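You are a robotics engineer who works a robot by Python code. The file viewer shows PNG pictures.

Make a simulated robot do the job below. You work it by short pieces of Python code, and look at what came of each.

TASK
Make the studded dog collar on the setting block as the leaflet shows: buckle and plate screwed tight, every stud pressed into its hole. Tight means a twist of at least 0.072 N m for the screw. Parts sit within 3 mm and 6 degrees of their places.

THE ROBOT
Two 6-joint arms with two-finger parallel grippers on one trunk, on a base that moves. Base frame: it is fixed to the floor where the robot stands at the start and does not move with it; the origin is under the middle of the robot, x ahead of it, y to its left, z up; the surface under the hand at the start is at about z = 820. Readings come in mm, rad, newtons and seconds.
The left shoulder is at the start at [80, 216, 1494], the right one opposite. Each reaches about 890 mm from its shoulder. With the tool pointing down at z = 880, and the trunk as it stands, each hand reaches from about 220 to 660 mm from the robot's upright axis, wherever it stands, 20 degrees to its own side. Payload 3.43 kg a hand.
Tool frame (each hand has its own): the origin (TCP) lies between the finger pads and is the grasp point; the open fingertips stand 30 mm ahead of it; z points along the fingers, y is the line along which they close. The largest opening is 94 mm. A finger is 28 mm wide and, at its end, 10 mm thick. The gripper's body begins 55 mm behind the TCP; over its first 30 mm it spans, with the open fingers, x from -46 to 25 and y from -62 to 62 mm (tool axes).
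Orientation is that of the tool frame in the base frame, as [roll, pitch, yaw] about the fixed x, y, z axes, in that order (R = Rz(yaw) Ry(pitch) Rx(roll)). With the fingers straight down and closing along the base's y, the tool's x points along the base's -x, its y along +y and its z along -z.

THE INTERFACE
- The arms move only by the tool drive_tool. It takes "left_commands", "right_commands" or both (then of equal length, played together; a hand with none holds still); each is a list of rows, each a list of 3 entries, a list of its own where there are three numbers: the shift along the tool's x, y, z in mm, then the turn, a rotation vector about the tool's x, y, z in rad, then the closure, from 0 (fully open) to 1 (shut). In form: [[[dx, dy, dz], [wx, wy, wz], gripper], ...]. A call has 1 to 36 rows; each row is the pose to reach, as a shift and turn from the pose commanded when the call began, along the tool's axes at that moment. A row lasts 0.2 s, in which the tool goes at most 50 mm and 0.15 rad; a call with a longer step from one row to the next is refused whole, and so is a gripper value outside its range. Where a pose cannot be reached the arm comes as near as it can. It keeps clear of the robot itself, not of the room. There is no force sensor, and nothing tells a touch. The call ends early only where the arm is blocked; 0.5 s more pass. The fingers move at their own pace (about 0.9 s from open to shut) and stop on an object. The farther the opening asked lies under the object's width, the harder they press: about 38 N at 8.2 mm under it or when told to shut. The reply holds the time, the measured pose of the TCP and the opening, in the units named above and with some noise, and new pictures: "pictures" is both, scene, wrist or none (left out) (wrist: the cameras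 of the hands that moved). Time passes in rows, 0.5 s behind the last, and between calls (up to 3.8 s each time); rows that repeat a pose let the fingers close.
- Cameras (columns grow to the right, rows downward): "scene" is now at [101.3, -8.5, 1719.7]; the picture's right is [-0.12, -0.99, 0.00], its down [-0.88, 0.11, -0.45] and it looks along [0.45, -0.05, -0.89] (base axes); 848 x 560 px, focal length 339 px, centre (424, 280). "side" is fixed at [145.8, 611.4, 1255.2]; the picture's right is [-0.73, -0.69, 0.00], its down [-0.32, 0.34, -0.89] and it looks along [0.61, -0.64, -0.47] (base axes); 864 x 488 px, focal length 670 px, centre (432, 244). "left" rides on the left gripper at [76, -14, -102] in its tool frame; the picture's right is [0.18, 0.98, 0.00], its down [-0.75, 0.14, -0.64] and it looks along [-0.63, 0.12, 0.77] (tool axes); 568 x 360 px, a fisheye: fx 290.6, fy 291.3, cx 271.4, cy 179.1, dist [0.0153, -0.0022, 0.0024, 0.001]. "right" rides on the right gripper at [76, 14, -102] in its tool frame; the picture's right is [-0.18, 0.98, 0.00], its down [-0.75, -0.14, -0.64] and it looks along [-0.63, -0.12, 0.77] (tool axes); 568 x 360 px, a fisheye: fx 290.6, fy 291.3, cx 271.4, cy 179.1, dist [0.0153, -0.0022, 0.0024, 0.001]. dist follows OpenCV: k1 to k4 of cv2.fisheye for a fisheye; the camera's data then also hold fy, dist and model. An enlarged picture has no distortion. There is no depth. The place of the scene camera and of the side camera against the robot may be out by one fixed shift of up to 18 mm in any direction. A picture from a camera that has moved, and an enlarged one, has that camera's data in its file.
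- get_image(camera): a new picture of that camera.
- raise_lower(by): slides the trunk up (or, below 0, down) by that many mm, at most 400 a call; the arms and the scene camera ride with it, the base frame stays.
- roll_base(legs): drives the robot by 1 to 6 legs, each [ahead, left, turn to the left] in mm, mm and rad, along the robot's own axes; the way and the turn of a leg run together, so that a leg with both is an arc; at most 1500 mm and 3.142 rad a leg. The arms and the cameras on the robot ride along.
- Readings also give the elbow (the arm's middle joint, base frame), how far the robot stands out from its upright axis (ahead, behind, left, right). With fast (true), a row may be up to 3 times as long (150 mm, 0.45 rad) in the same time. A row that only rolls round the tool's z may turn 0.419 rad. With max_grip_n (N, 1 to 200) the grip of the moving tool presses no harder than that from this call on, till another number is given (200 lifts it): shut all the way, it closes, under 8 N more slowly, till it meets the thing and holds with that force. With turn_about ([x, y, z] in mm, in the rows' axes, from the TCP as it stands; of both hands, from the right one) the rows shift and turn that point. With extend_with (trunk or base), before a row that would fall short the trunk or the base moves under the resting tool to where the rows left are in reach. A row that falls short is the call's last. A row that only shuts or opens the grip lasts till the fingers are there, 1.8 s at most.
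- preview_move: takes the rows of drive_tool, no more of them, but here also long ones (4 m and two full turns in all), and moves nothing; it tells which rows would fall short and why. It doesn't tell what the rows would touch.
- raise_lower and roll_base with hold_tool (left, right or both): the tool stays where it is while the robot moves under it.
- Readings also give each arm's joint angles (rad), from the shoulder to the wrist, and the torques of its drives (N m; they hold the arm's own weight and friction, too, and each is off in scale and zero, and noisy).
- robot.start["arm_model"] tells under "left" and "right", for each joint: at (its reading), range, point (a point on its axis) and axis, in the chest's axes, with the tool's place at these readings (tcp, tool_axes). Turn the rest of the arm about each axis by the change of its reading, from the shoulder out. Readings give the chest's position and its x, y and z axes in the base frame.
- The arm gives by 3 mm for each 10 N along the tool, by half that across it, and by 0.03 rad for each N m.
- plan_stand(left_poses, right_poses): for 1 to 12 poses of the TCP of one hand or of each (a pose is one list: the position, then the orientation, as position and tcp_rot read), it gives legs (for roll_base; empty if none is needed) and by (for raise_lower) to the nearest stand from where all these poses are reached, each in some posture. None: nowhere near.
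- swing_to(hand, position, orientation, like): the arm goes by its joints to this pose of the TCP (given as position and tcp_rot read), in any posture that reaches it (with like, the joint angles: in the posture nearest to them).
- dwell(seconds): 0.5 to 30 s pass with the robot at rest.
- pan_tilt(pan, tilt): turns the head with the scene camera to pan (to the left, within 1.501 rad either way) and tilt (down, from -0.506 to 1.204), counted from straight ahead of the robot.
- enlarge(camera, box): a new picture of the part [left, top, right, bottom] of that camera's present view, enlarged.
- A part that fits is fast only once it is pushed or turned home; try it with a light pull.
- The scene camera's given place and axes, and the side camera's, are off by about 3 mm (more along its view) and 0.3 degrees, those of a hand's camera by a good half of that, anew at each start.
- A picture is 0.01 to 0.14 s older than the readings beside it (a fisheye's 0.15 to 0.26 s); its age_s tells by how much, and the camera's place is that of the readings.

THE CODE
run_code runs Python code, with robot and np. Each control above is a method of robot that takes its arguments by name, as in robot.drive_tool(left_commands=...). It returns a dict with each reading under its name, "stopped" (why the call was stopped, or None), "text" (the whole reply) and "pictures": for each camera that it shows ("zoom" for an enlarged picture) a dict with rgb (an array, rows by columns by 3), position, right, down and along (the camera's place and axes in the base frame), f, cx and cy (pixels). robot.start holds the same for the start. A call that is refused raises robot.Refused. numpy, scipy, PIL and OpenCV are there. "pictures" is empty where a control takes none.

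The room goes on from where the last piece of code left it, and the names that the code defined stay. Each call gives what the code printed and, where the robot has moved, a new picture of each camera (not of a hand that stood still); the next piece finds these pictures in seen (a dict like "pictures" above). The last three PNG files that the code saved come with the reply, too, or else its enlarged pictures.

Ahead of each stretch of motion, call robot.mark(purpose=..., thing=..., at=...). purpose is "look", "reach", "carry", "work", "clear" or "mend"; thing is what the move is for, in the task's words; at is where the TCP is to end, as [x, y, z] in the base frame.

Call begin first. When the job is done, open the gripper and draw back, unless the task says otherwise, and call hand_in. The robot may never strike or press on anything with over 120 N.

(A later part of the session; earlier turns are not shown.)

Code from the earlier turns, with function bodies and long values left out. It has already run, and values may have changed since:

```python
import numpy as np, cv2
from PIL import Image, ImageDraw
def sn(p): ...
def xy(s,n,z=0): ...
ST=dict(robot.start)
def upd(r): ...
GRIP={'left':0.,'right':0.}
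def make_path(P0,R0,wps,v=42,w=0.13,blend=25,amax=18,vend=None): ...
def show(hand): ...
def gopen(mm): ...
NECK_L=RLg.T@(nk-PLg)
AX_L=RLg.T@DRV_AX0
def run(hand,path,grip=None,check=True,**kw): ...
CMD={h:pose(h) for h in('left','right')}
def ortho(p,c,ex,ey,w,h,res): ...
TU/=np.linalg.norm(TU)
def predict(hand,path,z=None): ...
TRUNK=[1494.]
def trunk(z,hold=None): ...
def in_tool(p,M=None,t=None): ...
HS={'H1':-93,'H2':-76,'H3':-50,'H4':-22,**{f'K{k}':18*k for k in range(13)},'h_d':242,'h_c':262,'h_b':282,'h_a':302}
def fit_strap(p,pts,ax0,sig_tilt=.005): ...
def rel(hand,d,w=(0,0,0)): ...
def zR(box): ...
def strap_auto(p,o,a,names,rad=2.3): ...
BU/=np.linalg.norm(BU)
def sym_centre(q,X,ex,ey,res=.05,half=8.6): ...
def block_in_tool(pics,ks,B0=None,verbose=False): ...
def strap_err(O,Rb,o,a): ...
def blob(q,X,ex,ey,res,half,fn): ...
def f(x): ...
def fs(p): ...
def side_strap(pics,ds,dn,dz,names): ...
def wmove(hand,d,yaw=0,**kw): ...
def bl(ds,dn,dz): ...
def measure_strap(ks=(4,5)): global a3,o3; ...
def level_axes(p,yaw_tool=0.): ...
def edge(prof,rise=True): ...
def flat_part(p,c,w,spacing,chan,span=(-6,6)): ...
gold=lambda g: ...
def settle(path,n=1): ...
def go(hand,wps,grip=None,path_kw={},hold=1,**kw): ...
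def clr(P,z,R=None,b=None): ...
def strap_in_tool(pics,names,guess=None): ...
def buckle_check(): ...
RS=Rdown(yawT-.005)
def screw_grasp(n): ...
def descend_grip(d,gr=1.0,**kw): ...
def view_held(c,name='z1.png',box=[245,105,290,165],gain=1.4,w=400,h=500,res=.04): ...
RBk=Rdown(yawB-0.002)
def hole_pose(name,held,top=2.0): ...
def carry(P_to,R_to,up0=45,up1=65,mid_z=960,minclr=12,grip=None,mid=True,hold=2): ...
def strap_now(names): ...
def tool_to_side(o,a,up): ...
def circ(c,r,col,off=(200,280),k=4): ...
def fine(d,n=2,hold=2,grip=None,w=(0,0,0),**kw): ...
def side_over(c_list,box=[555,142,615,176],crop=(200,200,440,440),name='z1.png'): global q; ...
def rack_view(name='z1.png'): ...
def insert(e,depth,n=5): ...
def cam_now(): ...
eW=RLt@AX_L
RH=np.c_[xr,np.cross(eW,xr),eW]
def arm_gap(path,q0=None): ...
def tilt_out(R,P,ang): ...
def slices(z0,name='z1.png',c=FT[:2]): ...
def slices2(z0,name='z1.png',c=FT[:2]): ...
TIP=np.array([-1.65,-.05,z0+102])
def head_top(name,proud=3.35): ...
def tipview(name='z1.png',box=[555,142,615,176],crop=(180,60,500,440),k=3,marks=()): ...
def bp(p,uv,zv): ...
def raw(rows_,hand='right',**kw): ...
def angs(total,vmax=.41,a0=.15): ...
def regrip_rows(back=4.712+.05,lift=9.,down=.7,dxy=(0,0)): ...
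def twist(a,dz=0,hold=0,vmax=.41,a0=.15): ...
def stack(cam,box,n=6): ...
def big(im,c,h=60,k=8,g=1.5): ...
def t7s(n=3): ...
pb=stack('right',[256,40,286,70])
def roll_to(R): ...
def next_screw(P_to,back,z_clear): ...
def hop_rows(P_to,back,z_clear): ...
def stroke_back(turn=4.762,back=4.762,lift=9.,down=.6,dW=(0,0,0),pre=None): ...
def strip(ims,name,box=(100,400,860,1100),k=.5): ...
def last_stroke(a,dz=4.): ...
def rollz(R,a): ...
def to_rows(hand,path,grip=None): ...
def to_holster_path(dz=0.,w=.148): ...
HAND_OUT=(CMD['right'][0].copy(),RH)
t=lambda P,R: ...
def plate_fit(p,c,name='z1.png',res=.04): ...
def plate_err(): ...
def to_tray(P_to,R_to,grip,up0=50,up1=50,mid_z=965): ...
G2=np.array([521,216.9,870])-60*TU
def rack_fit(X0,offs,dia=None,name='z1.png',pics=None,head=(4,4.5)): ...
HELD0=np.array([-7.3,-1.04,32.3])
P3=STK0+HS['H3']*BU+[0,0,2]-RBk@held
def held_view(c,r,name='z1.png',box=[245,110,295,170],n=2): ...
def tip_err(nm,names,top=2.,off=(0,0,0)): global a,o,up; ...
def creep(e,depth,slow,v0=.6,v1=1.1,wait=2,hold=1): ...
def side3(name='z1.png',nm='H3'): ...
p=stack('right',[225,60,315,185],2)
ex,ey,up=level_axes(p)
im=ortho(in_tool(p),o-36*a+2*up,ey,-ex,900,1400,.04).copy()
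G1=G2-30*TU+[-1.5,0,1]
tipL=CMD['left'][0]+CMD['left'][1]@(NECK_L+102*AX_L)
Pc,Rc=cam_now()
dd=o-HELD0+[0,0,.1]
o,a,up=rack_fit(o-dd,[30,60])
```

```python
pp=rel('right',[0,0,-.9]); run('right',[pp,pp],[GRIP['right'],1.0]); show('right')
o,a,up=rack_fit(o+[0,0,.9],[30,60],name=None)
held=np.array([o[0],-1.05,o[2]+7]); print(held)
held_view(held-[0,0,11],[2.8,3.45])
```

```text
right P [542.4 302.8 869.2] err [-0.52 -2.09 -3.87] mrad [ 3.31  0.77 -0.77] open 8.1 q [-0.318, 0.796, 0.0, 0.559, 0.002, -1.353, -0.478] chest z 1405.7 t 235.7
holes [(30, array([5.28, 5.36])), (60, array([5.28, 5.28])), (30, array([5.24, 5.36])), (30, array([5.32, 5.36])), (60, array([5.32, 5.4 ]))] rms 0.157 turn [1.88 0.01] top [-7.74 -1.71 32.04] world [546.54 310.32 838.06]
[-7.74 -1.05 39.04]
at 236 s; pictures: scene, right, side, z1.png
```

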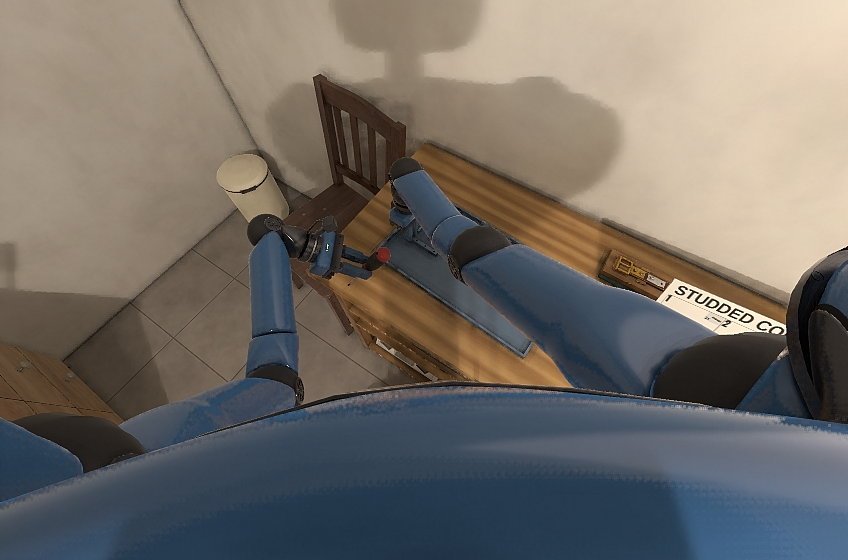

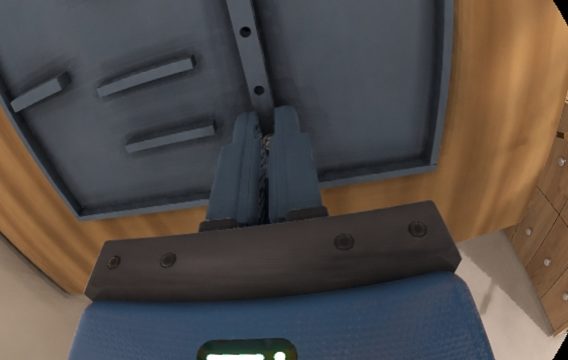

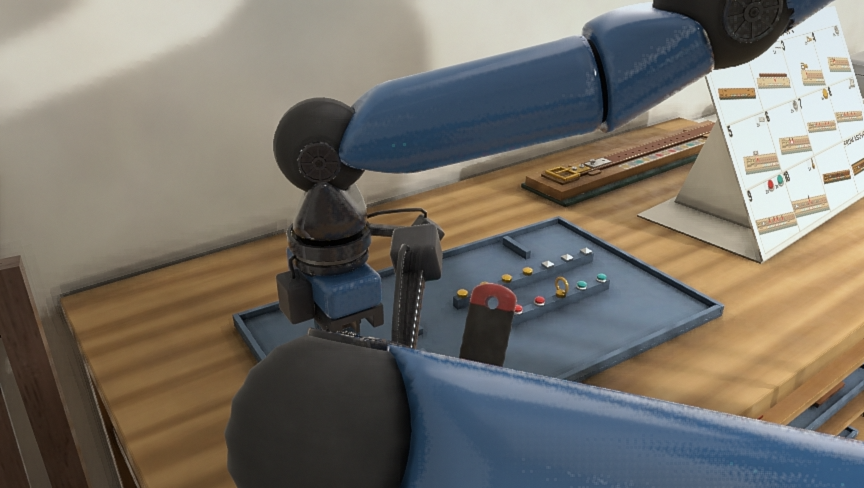

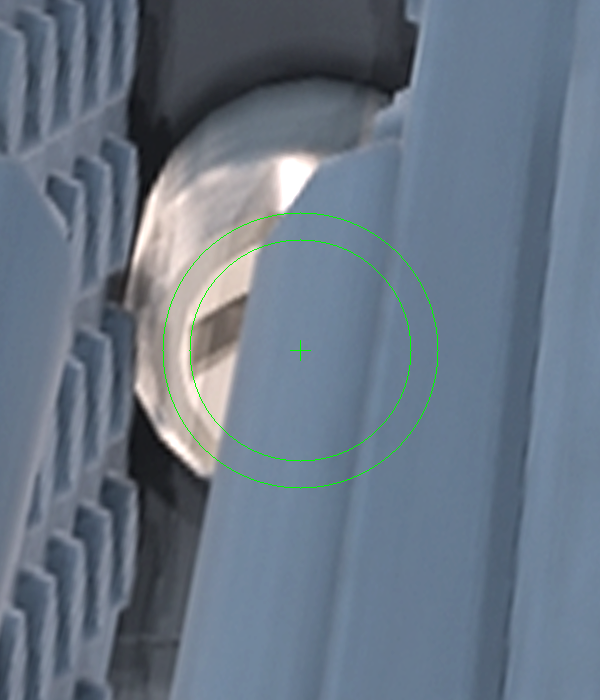

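```python
P4=np.array([652.3,-379.8,848.])+HS['H4']*BU+[0,0,2]-RBk@held; print(P4)
robot.mark(purpose="carry",thing="plate screw",at=[float(x) for x in P4-[0,0,3.7]])
trunk(1480)
carry(P4+[0,0,8.5],RBk,up0=2,up1=50,mid_z=958,hold=3)
upd(robot.dwell(seconds=.5))
held_view(held-[0,0,11],[2.8,3.45],name='z2.png')
OFF=(-.2,.15,0)
e=tip_err('H4',['K0','K1','K2'],off=OFF)
fine([e[0],e[1],e[2]-1.3],n=2,hold=3)
e=tip_err('H4',['K0','K1','K2'],off=OFF); side3(nm='H4')
```

```text
[ 653.73 -365.57  889.04]
trunk 1480.0 t 237.2
22 rows; clearance 23 ik 0.0
right P [ 653.6 -366.4  894. ] err [-0.13 -0.83 -3.54] mrad [ 2.68 -2.09  5.23] open 8.1 q [0.953, 0.714, 0.0, 0.55, 0.002, -1.262, -1.834] chest z 1478.1 t 242.2
holes ['K0', 'K1', 'K2', 'K0', 'K1', 'K2'] rms 0.071 turn [-1.6  -0.02] K0 world [ 652.54 -378.39  848.36]
hole-tip [-2.15  0.46  4.84]
right P [ 653.5 -364.8  890.3] err [-0.15 -1.43 -3.7 ] mrad [ 2.68 -2.09  5.23] open 8.1 q [0.951, 0.716, 0.0, 0.538, 0.002, -1.251, -1.833] chest z 1478.1 t 243.7
[0.3, 17.93, 1.74, 7.6, -0.1, -0.15, -0.06]
holes ['K0', 'K1', 'K2', 'K0', 'K1', 'K2'] rms 0.064 turn [-1.25 -0.02] K0 world [ 651.79 -378.7   847.01]
hole-tip [-0.72 -0.03  2.25]
at 244 s; pictures: scene, right, left, side, z2.png, z1.png
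```

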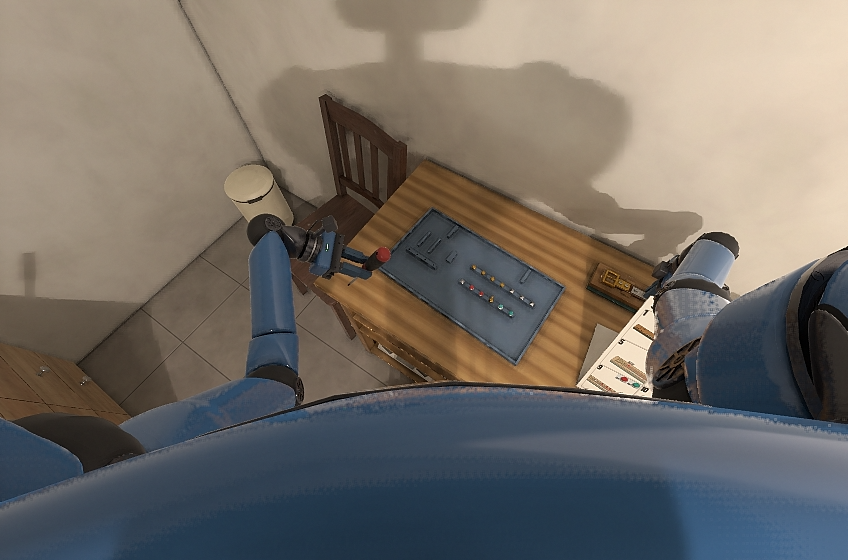

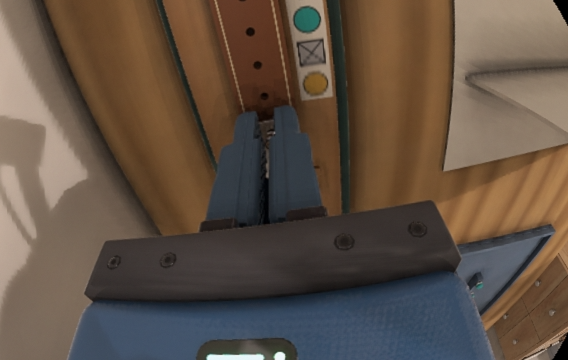

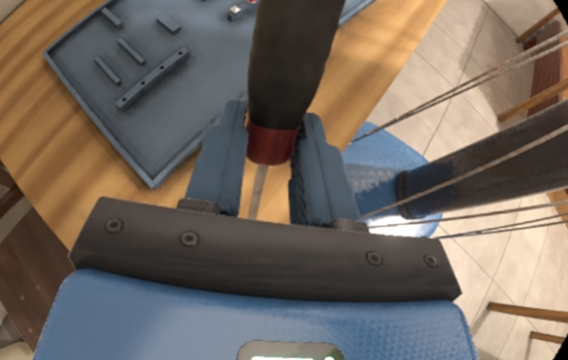

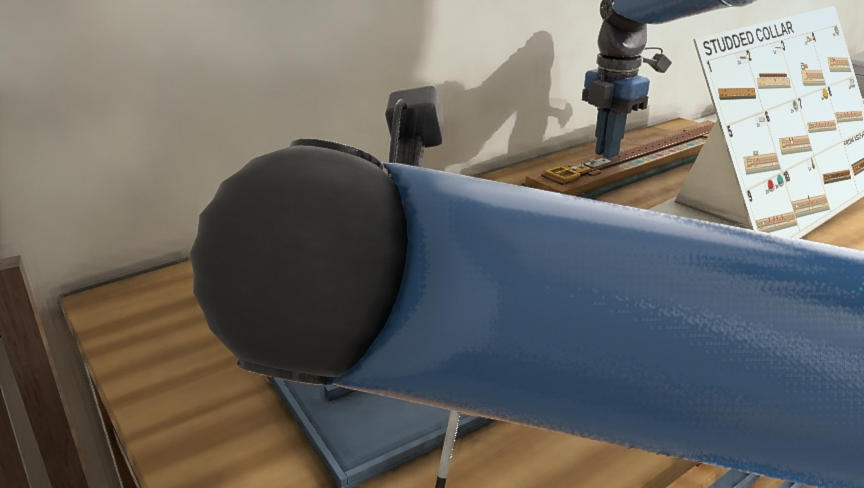

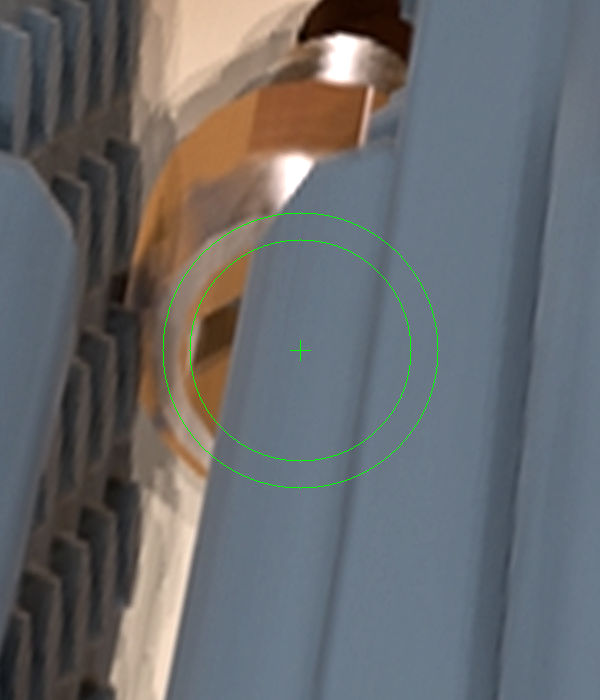

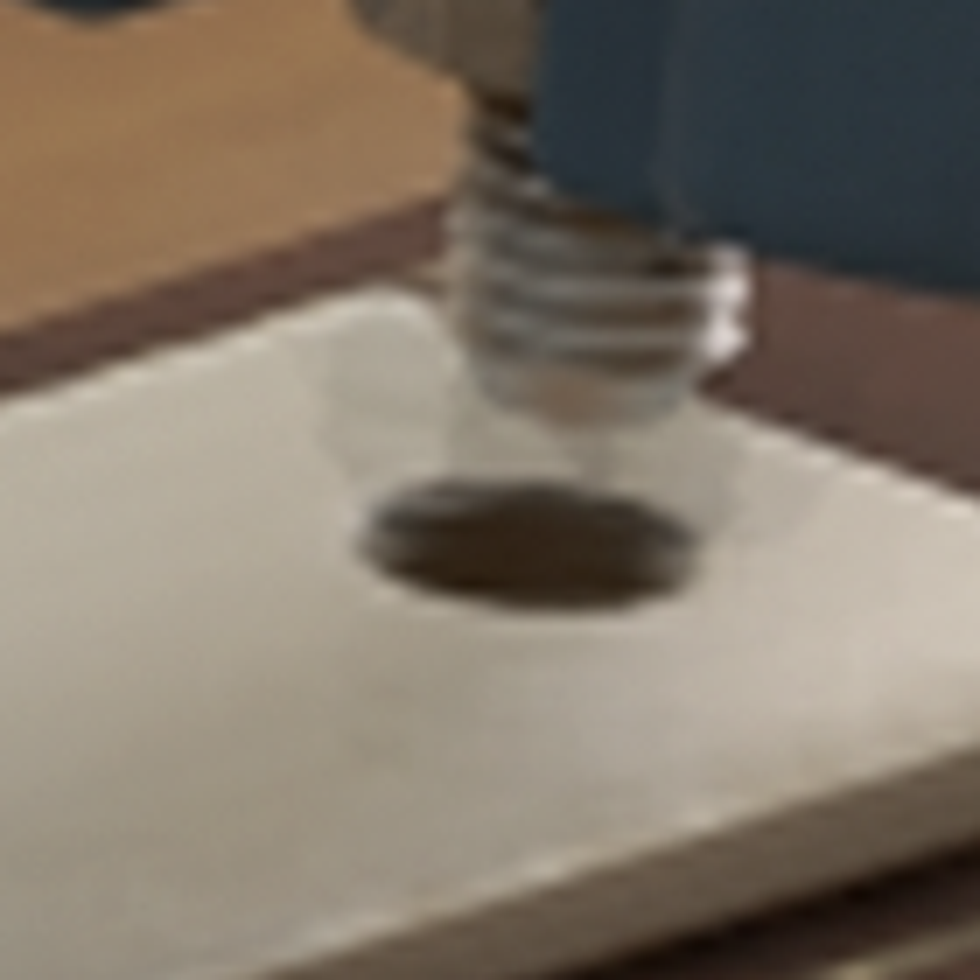

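```python
creep([e[0]*.9,e[1]+.25],e[2]+1.8,slow=5,v0=.85,wait=1,hold=2)
e=tip_err('H4',['K0','K1','K2'],top=0); side3(nm='H4')
```

```text
right P [ 653.  -363.6  886.2] err [-0.54 -0.91 -3.76] mrad [ 2.68 -2.09  5.23] open 8.1 q [0.949, 0.717, 0.0, 0.518, 0.002, -1.236, -1.831] chest z 1478.1 t 245.4
[0.45, 18.06, 1.68, 7.56, -0.07, -0.15, -0.04] [-28.2, 15.3, 1478.1]
holes ['K0', 'K1', 'K2', 'K0', 'K1', 'K2'] rms 0.082 turn [-2.12  0.13] K0 world [ 652.24 -380.07  847.68]
hole-tip [ 0.68 -1.42  0.29]
at 245 s; pictures: scene, right, side, z1.png
```

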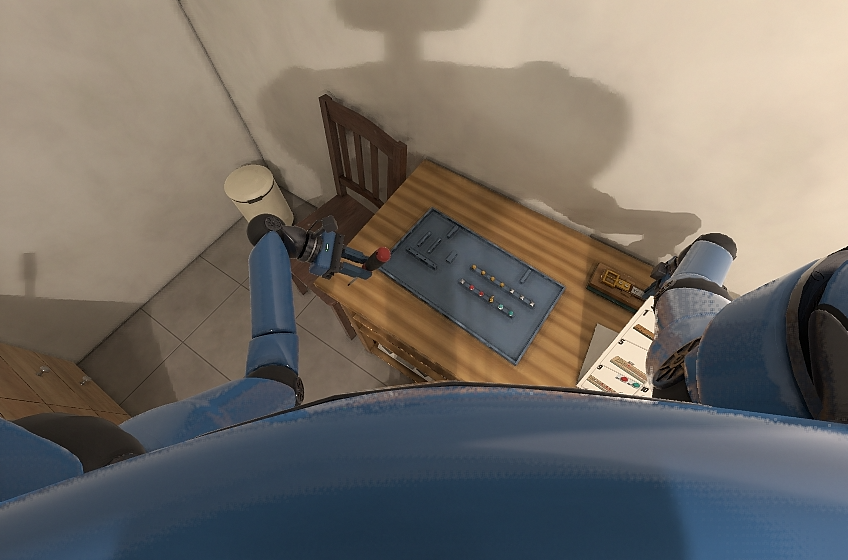

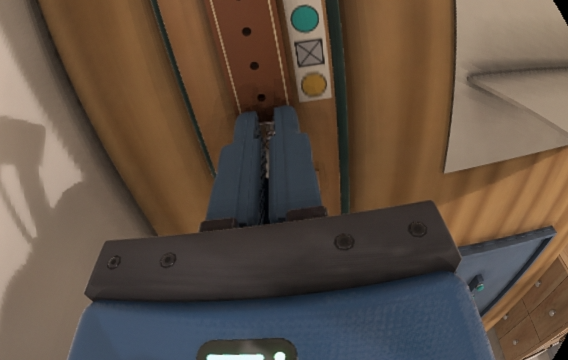

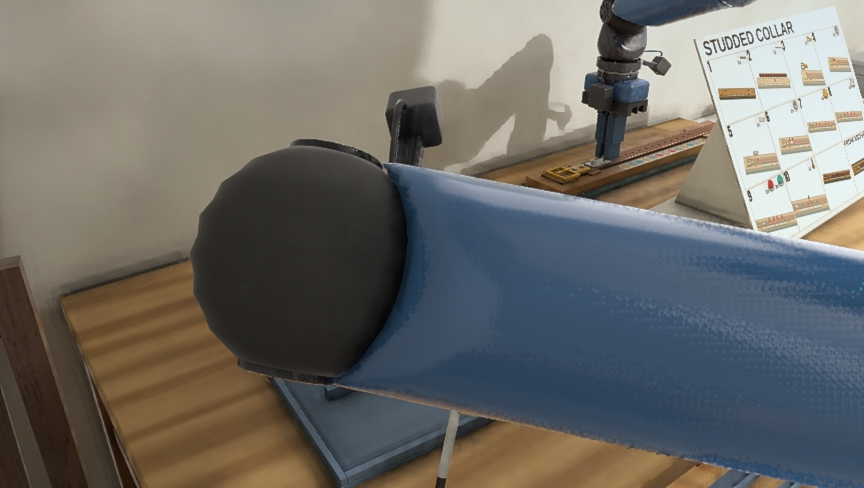

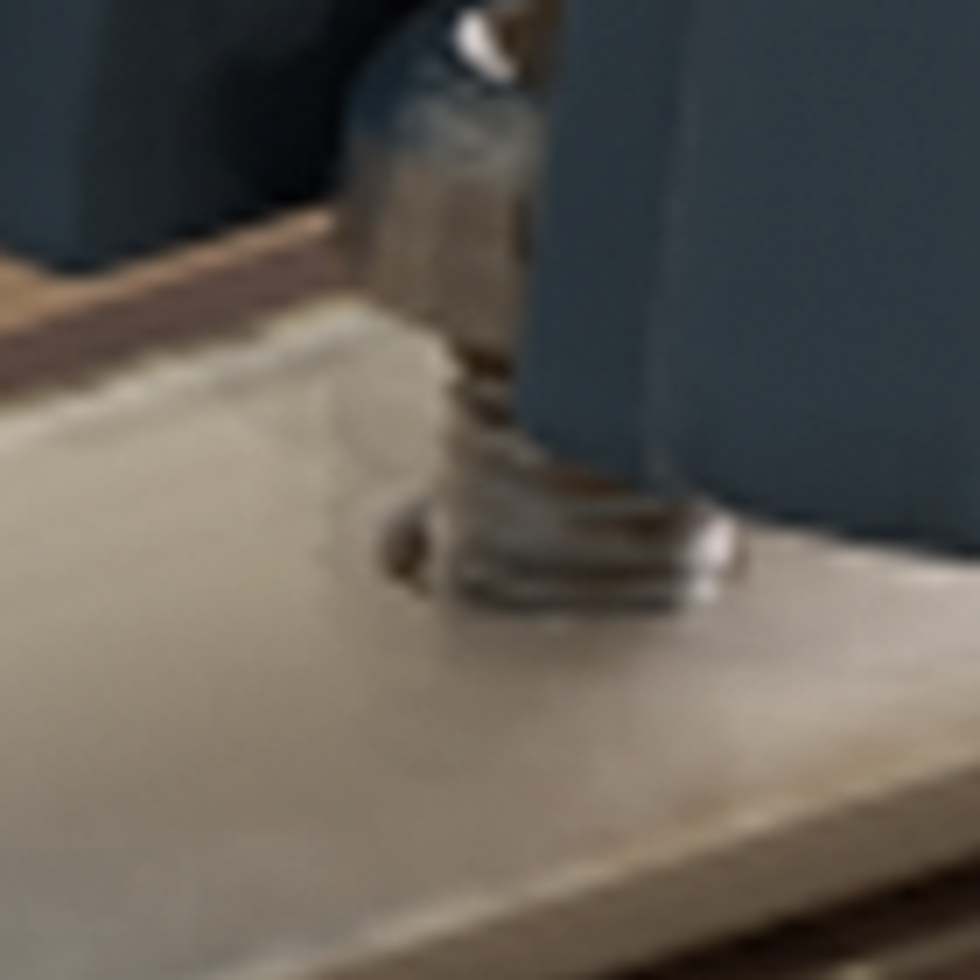

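```python
creep([e[0]*.75,e[1]*.8],.3,slow=5,v0=.3,wait=1,hold=2)
e=tip_err('H4',['K0','K1','K2'],top=0)
if np.hypot(e[0],e[1])<.6:
    creep([e[0]*.5,e[1]*.5],e[2]+1.8+1.0,slow=1.5,v0=.6,v1=.9,wait=0,hold=1)
    e=tip_err('H4',['K0','K1','K2'],top=0)
side3(nm='H4')
```

```text
right P [ 652.  -365.3  886. ] err [-2.57 -1.9  -3.66] mrad [ 2.68 -2.09  5.23] open 8.1 q [0.951, 0.728, 0.0, 0.499, 0.002, -1.225, -1.831] chest z 1478.1 t 246.3
[0.39, 18.27, 1.65, 7.21, -0.13, -0.23, -0.08] [-28.2, 15.5, 1478.1]
holes ['K0', 'K1', 'K2', 'K0', 'K1', 'K2'] rms 0.071 turn [-1.9  -0.45] K0 world [ 652.24 -379.2   848.25]
hole-tip [ 0.21 -0.36 -0.13]
right P [ 655.6 -365.7  885.1] err [ 0.87 -2.17 -1.89] mrad [ 2.33 -4.06  5.23] open 8.1 q [0.949, 0.747, 0.0, 0.454, 0.002, -1.197, -1.829] chest z 1478.1 t 247.4
[0.77, 18.76, 1.69, 6.98, -0.07, -0.16, -0.1] [-28.5, 15.6, 1478.1]
holes ['K0', 'K1', 'K2', 'K0', 'K1', 'K2'] rms 0.095 turn [-1.72 -0.24] K0 world [ 653.77 -379.35  847.8 ]
hole-tip [ 0.35  0.01 -2.06]
at 247 s; pictures: scene, side, z1.png
```

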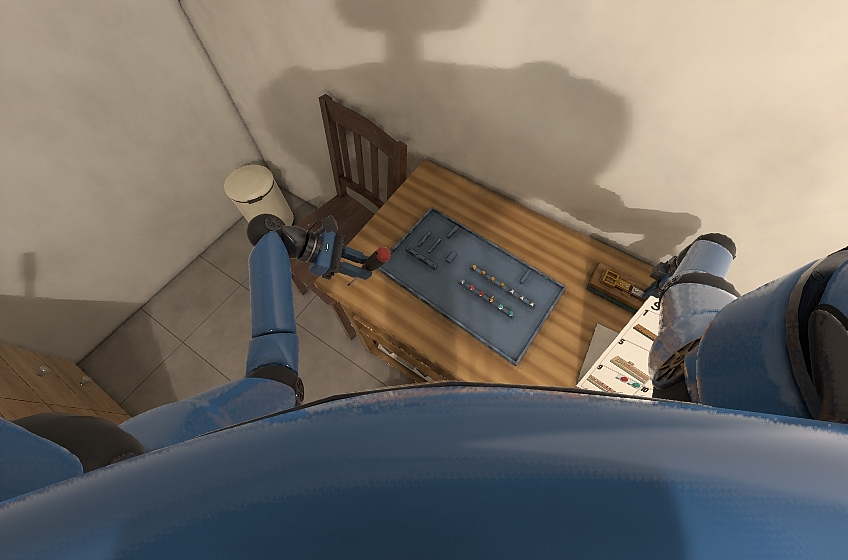

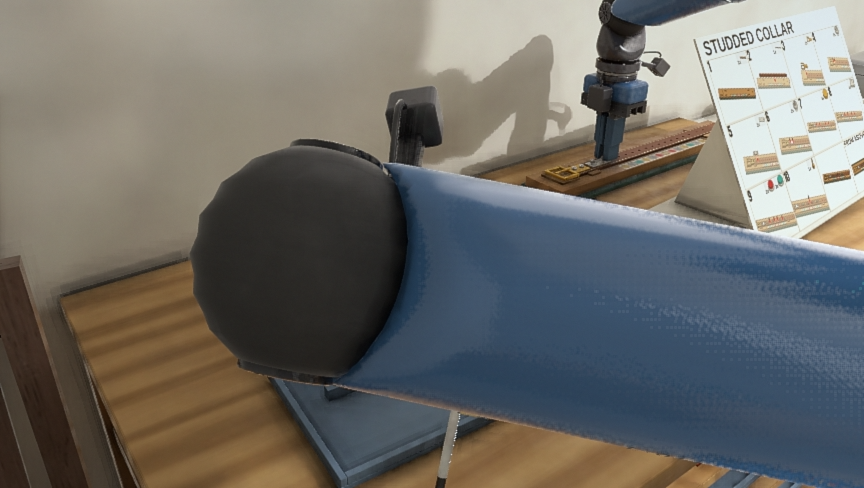

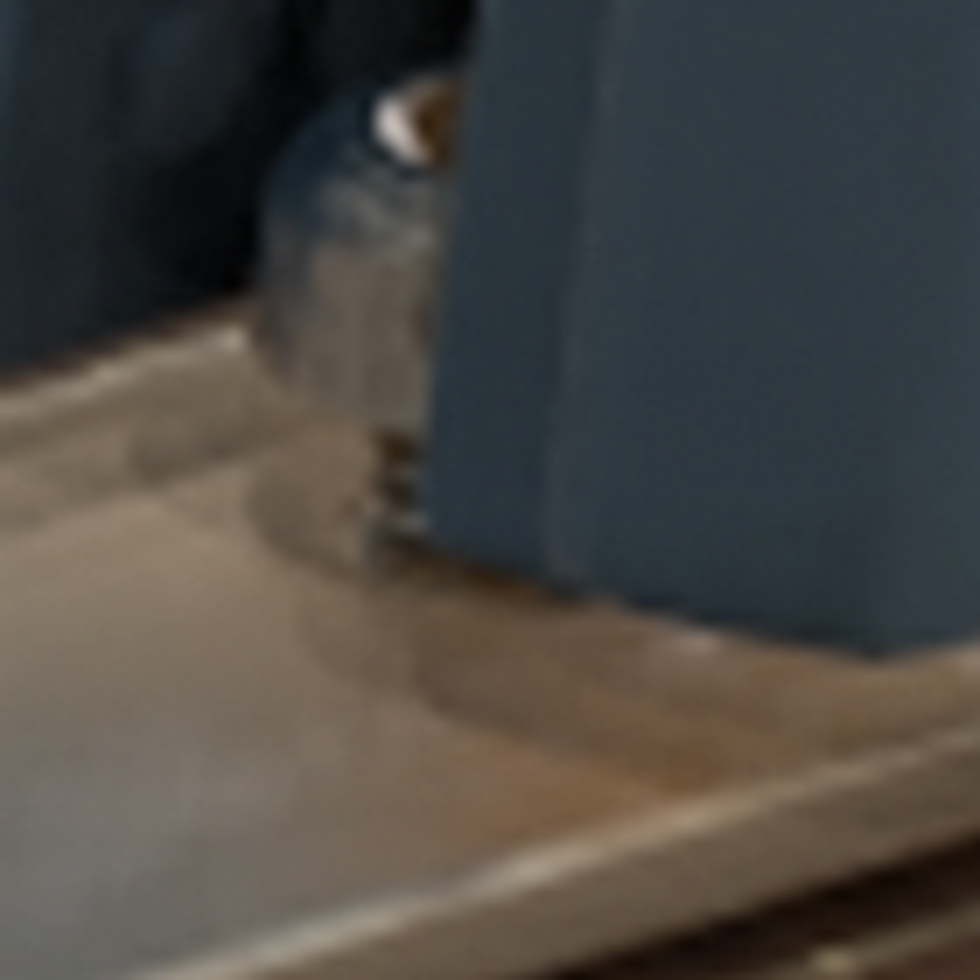

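```python
robot.mark(purpose="clear",thing="plate screw",at=[float(x) for x in CMD['right'][0]+[0,0,45]])
run('right',[CMD['right']],gopen(19.5)); show('right')
p=stack('right',[225,80,315,195],2); o,a,up=strap_now(['K0','K1','K2']); ex,ey,up=level_axes(p)
im=ortho(in_tool(p),o-36*a+2*up,ey,-ex,900,1400,.04).copy()
cv2.rectangle(im,(200,150),(700,1250),(0,255,0),1); Image.fromarray(im).save('z2.png')
P=CMD['right'][0]; PI=HAND_OUT[0]+[0,0,-8]; pre2=PI-76*eW; M1=xy(10,660,1005)
wps=[(P+[0,0,70],None),(M1,tilt_out(RBk,M1,.33)),(pre2-30*eW+[50,-70,-25],RH),(pre2-6*eW,RH),(PI,RH)]
path=make_path(*CMD['right'],wps,blend=20,amax=15,vend=7); pr,qq=predict('right',path); g=arm_gap(path)
for (P_,R_),c_,gg in zip(path,pr,g): print(P_.round(),c_[0],gg,(RH.T@(P_-PI)).round())
print(robot.preview_move(right_commands=to_rows('right',path))['text'])
```

```text
right P [ 655.9 -365.8  884.6] err [ 1.17 -2.27 -2.39] mrad [ 2.33 -4.06  5.23] open 20.0 q [0.949, 0.749, 0.0, 0.449, 0.002, -1.196, -1.829] chest z 1478.1 t 248.2
holes ['K0', 'K1', 'K2', 'K0', 'K1', 'K2'] rms 0.062 turn [-2.05 -0.16] K0 world [ 653.99 -379.44  847.75]
[ 655. -364.  897.] 23 (365, 23, -1.3, -1.82, 0.0) [ 680.  -10. -276.]
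[ 655. -364.  922.] 28 (363, 28, -1.42, -1.82, 0.0) [ 666.  -10. -297.]
[ 654. -353.  958.] 36 (360, 36, -1.57, -1.8, 0.0) [ 638.  -14. -320.]
[ 653. -313.  967.] 31 (354, 31, -1.61, -1.74, 0.0) [ 602.  -28. -307.]
[ 652. -273.  975.] 33 (349, 33, -1.62, -1.67, 0.0) [ 566.  -42. -292.]
[ 651. -233.  983.] 47 (344, 47, -1.62, -1.59, 0.0) [ 531.  -55. -277.]
[ 650. -193.  991.] 68 (340, 68, -1.6, -1.51, 0.0) [ 496.  -69. -262.]
[ 649. -153. 1000.] 73 (337, 73, -1.58, -1.43, 0.0) [ 460.  -83. -247.]
[ 640. -115. 1010.] 81 (334, 81, -1.59, -1.38, 0.0) [ 423.  -90. -233.]
[ 619.  -83. 1022.] 90 (333, 90, -1.68, -1.38, 0.0) [ 384.  -82. -222.]
[ 597.  -51. 1035.] 105 (330, 105, -1.76, -1.36, 0.0) [ 346.  -74. -211.]
[ 575.  -18. 1048.] 125 (303, 125, -1.83, -1.34, 0.0) [ 307.  -66. -199.]
[ 554.   14. 1060.] 149 (276, 149, -1.89, -1.31, 0.0) [ 269.  -58. -188.]
[ 532.   46. 1073.] 175 (238, 175, -1.94, -1.27, 0.0) [ 231.  -50. -177.]
[ 511.   78. 1086.] 203 (199, 203, -1.97, -1.22, 0.0) [ 192.  -43. -165.]
[ 489.  111. 1099.] 221 (160, 221, -1.99, -1.17, 0.0) [ 154.  -35. -154.]
[ 468.  143. 1111.] 233 (123, 233, -2.0, -1.12, 0.0) [ 115.  -27. -143.]
[ 446.  176. 1122.] 242 (88, 242, -1.99, -1.07, 0.0) [  78.  -19. -129.]
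[ 423.  210. 1124.] 252 (53, 252, -1.94, -1.0, 0.0) [  43.  -11. -109.]
[ 402.  242. 1126.] 263 (24, 263, -1.9, -0.93, 0.0) [ 11.  -3. -88.]
[ 390.  265. 1109.] 269 (-4, 269, -1.82, -0.92, 0.0) [  0.   0. -60.]
[ 384.  278. 1088.] 272 (-28, 272, -1.75, -0.93, 0.0) [ -0.   0. -35.]
[ 380.  288. 1073.] 275 (-33, 275, -1.7, -0.94, 0.0) [ -0.  -0. -16.]
[ 378.  294. 1064.] 276 (-35, 276, -1.66, -0.95, 0.0) [-0.  0. -5.]
[ 377.  296. 1060.] 277 (-33, 277, -1.65, -0.95, 0.0) [ 0. -0. -0.]
every row is in reach
at 248 s; pictures: scene, right, side, z2.png
```

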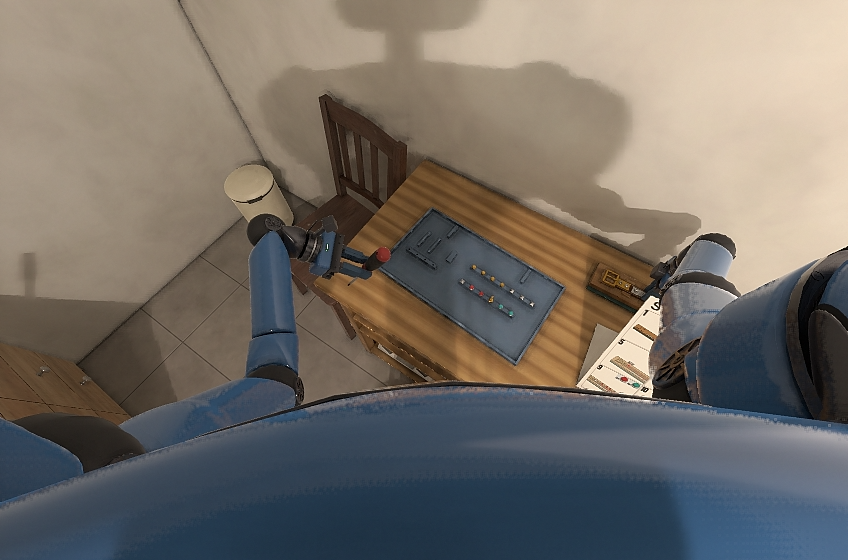

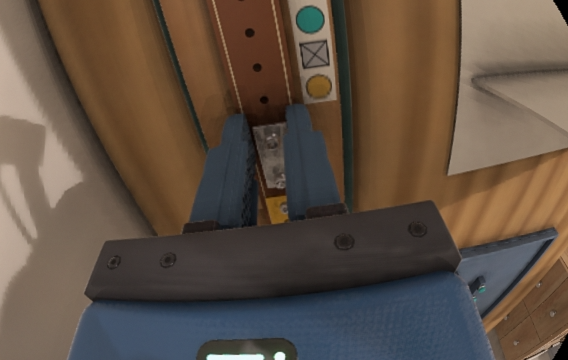

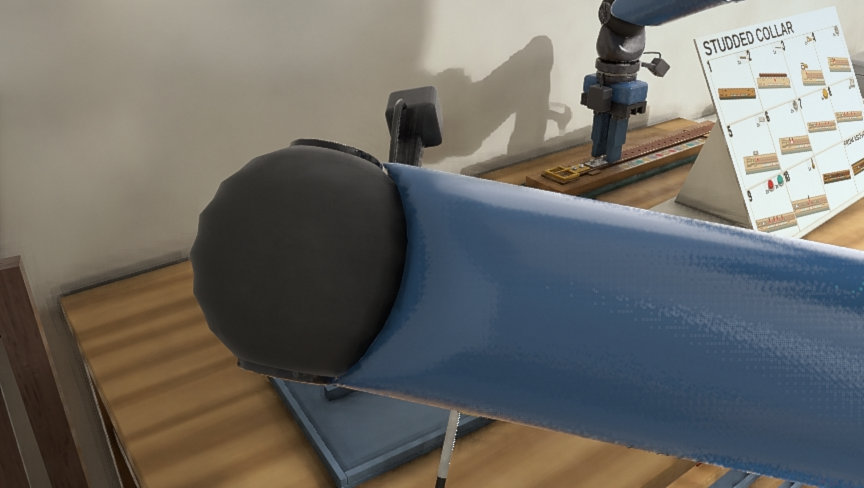

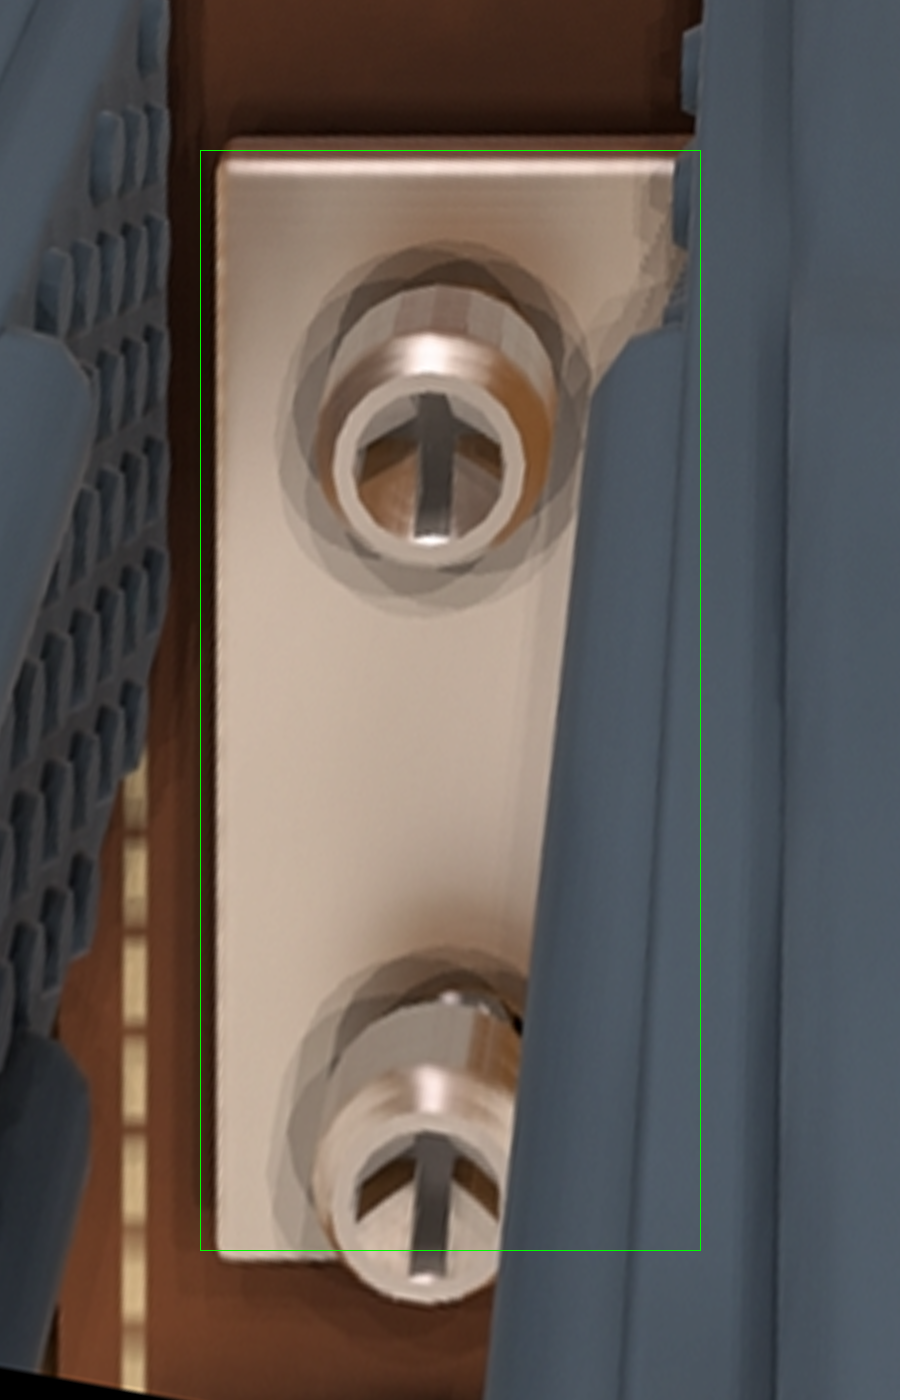

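```python
robot.mark(purpose="reach",thing="screwdriver",at=[float(x) for x in PI])
pth=settle(path,2)
run('right',pth,[GRIP['right']]*4+[gopen(52)]*(len(pth)-4)); show('right')
slices2(95.9,c=TIP[:2])
```

```text
right P [ 376.9  296.5 1058.3] err [-0.07  0.1  -1.73] mrad [-0.84 -4.27 -0.26] open 52.0 q [-0.347, 0.215, 0.0, 1.772, 0.531, -1.656, -0.956] chest z 1478.1 t 253.7
at 254 s; pictures: scene, right, side, z1.png
```

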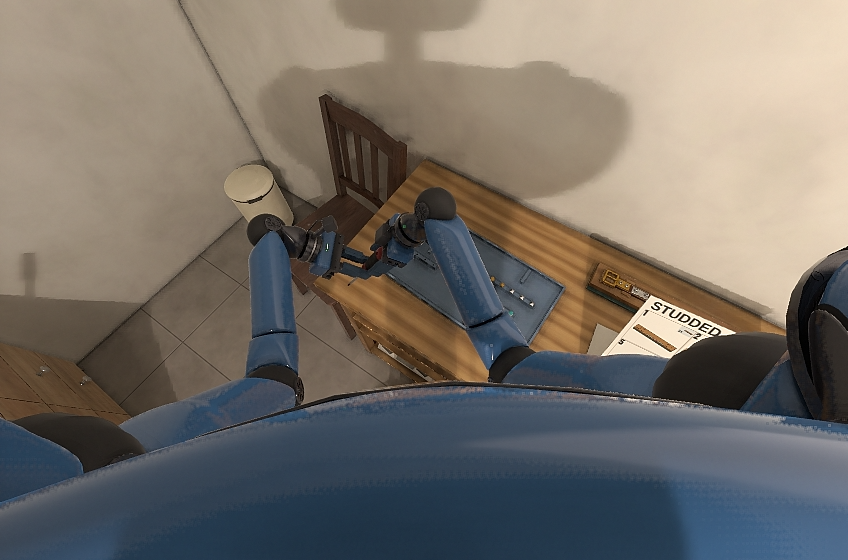

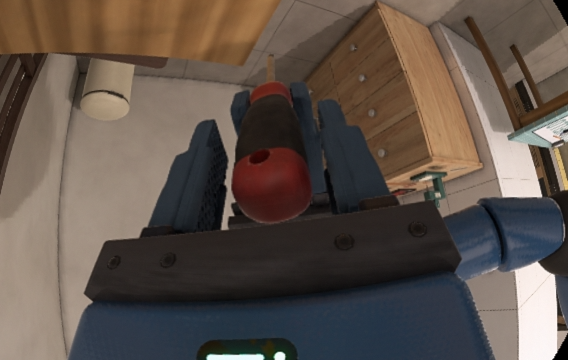

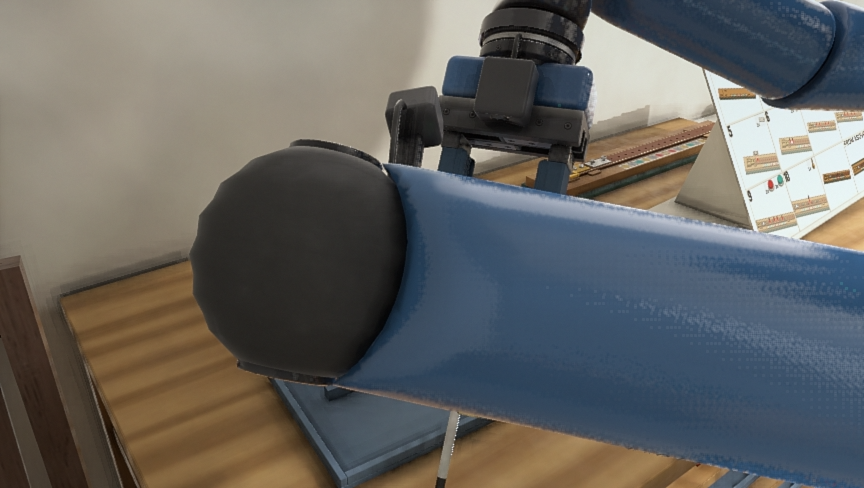

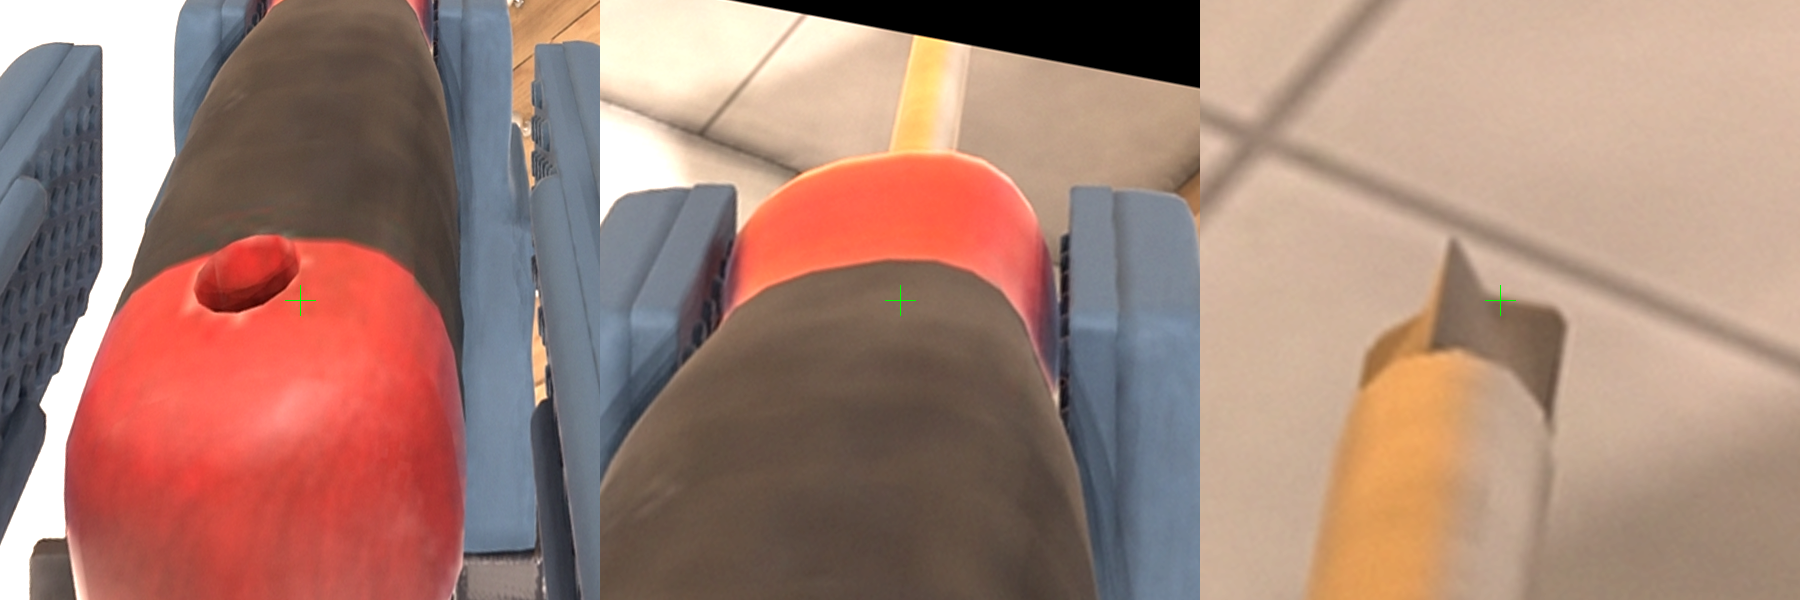

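```python
run('right',[CMD['right']],1.0); show('right'); assert 31.5<ST['right_opening']<34
HAND_IN=(CMD['right'][0].copy(),RH); HAND_Z=TRUNK[0]
run('left',[CMD['left']],gopen(50)); show('left'); show('right')
slices2(95.9,c=TIP[:2])
```

```text
right P [ 376.5  296.5 1057.9] err [-0.47  0.1  -2.13] mrad [-2.07 -1.23  3.03] open 32.5 q [-0.349, 0.215, 0.0, 1.77, 0.532, -1.658, -0.956] chest z 1478.1 t 254.8
left P [ 354.6  345.9 1017.4] err [-0.4  0.9 -0.6] mrad [-4.24 -1.32 -0.64] open 50.1 q [0.094, 0.234, 0.0, 1.48, 0.925, -1.84, 1.545] chest z 1478.1 t 255.6
right P [ 376.8  295.  1057.3] err [-0.17 -1.4  -2.73] mrad [-3.3  -3.51  1.89] open 32.5 q [-0.349, 0.215, 0.0, 1.77, 0.531, -1.656, -0.956] chest z 1478.1 t 255.6
at 256 s; pictures: scene, right, left, side, z1.png
```

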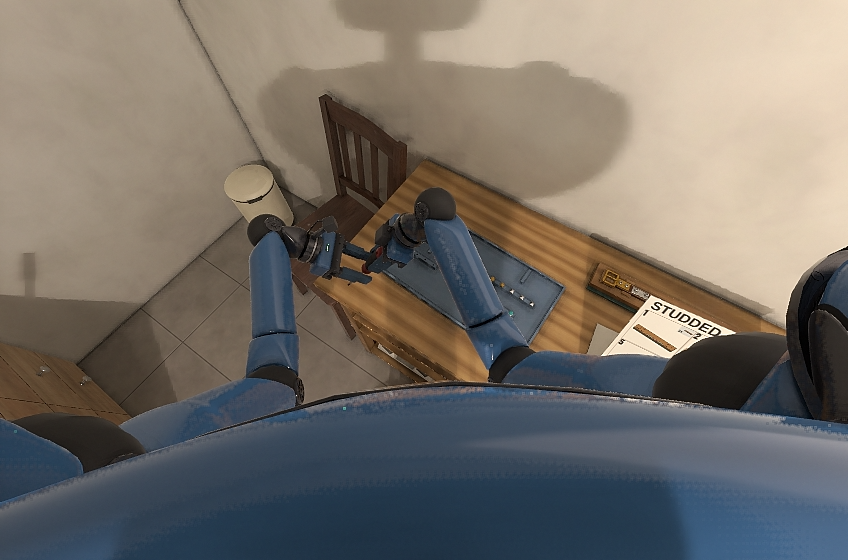

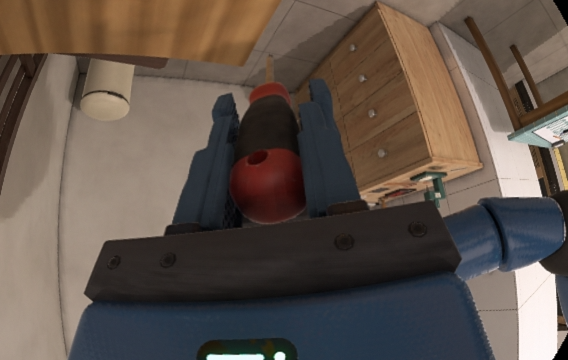

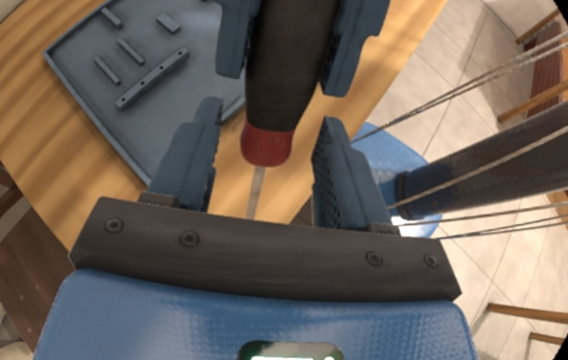

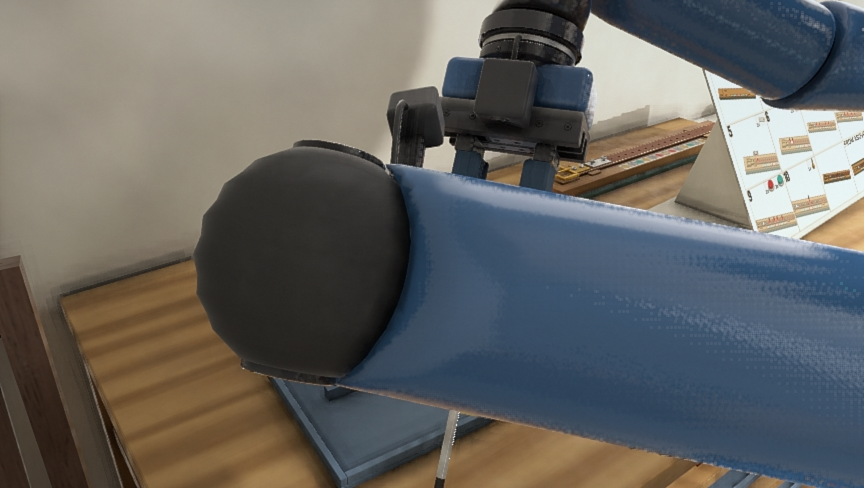

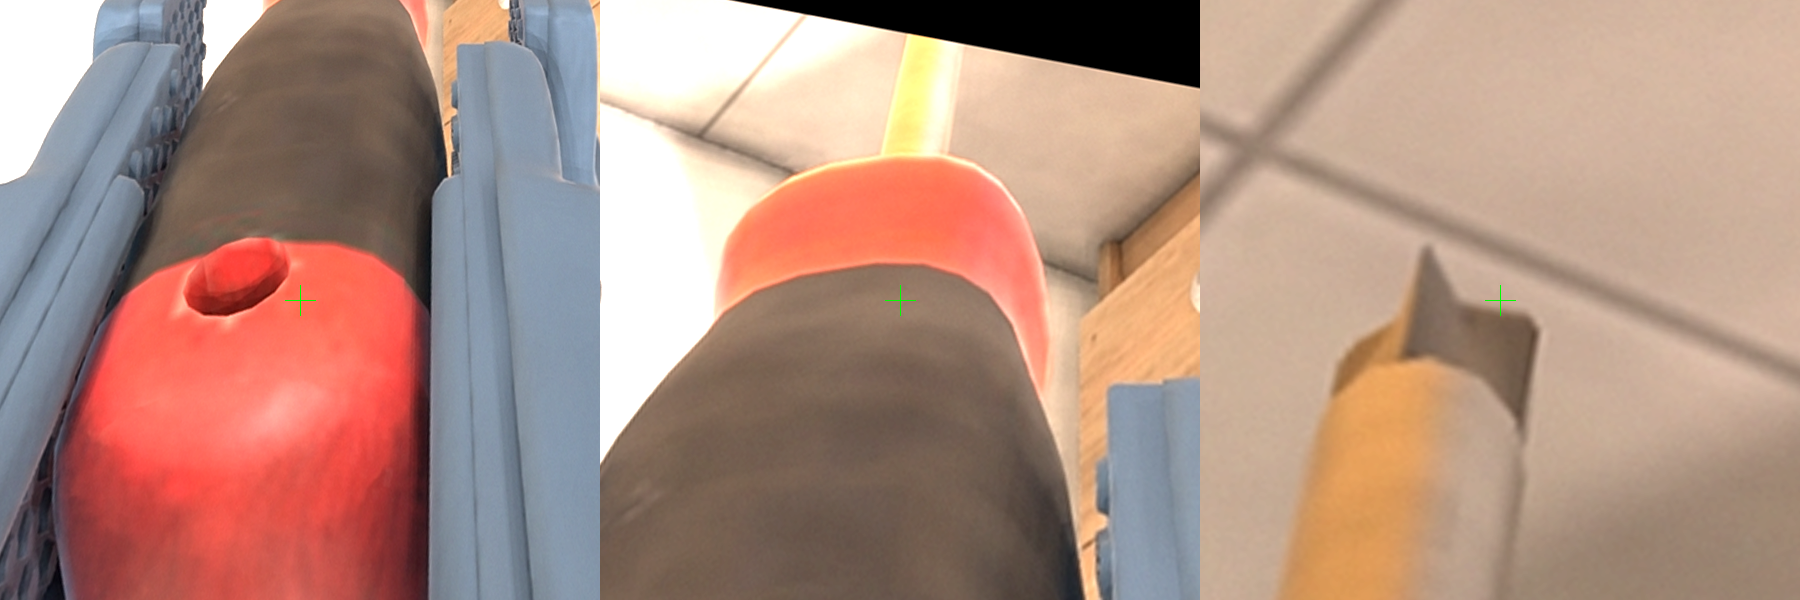

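```python
pn=stack('right',[256,40,286,70],3); ims=[]
for p in (pb,pn):
    im=ortho(in_tool(p),TIP,np.array([0,1.,0]),np.array([-1.,0,0]),600,1000,.03); im=np.clip(im*1.4,0,255).astype(np.uint8).copy()
    cv2.drawMarker(im,(300,500),(0,255,0),cv2.MARKER_CROSS,30,1); ims.append(im)
Image.fromarray(np.hstack(ims)).save('z1.png')
```

```text
at 256 s; pictures: z1.png
```

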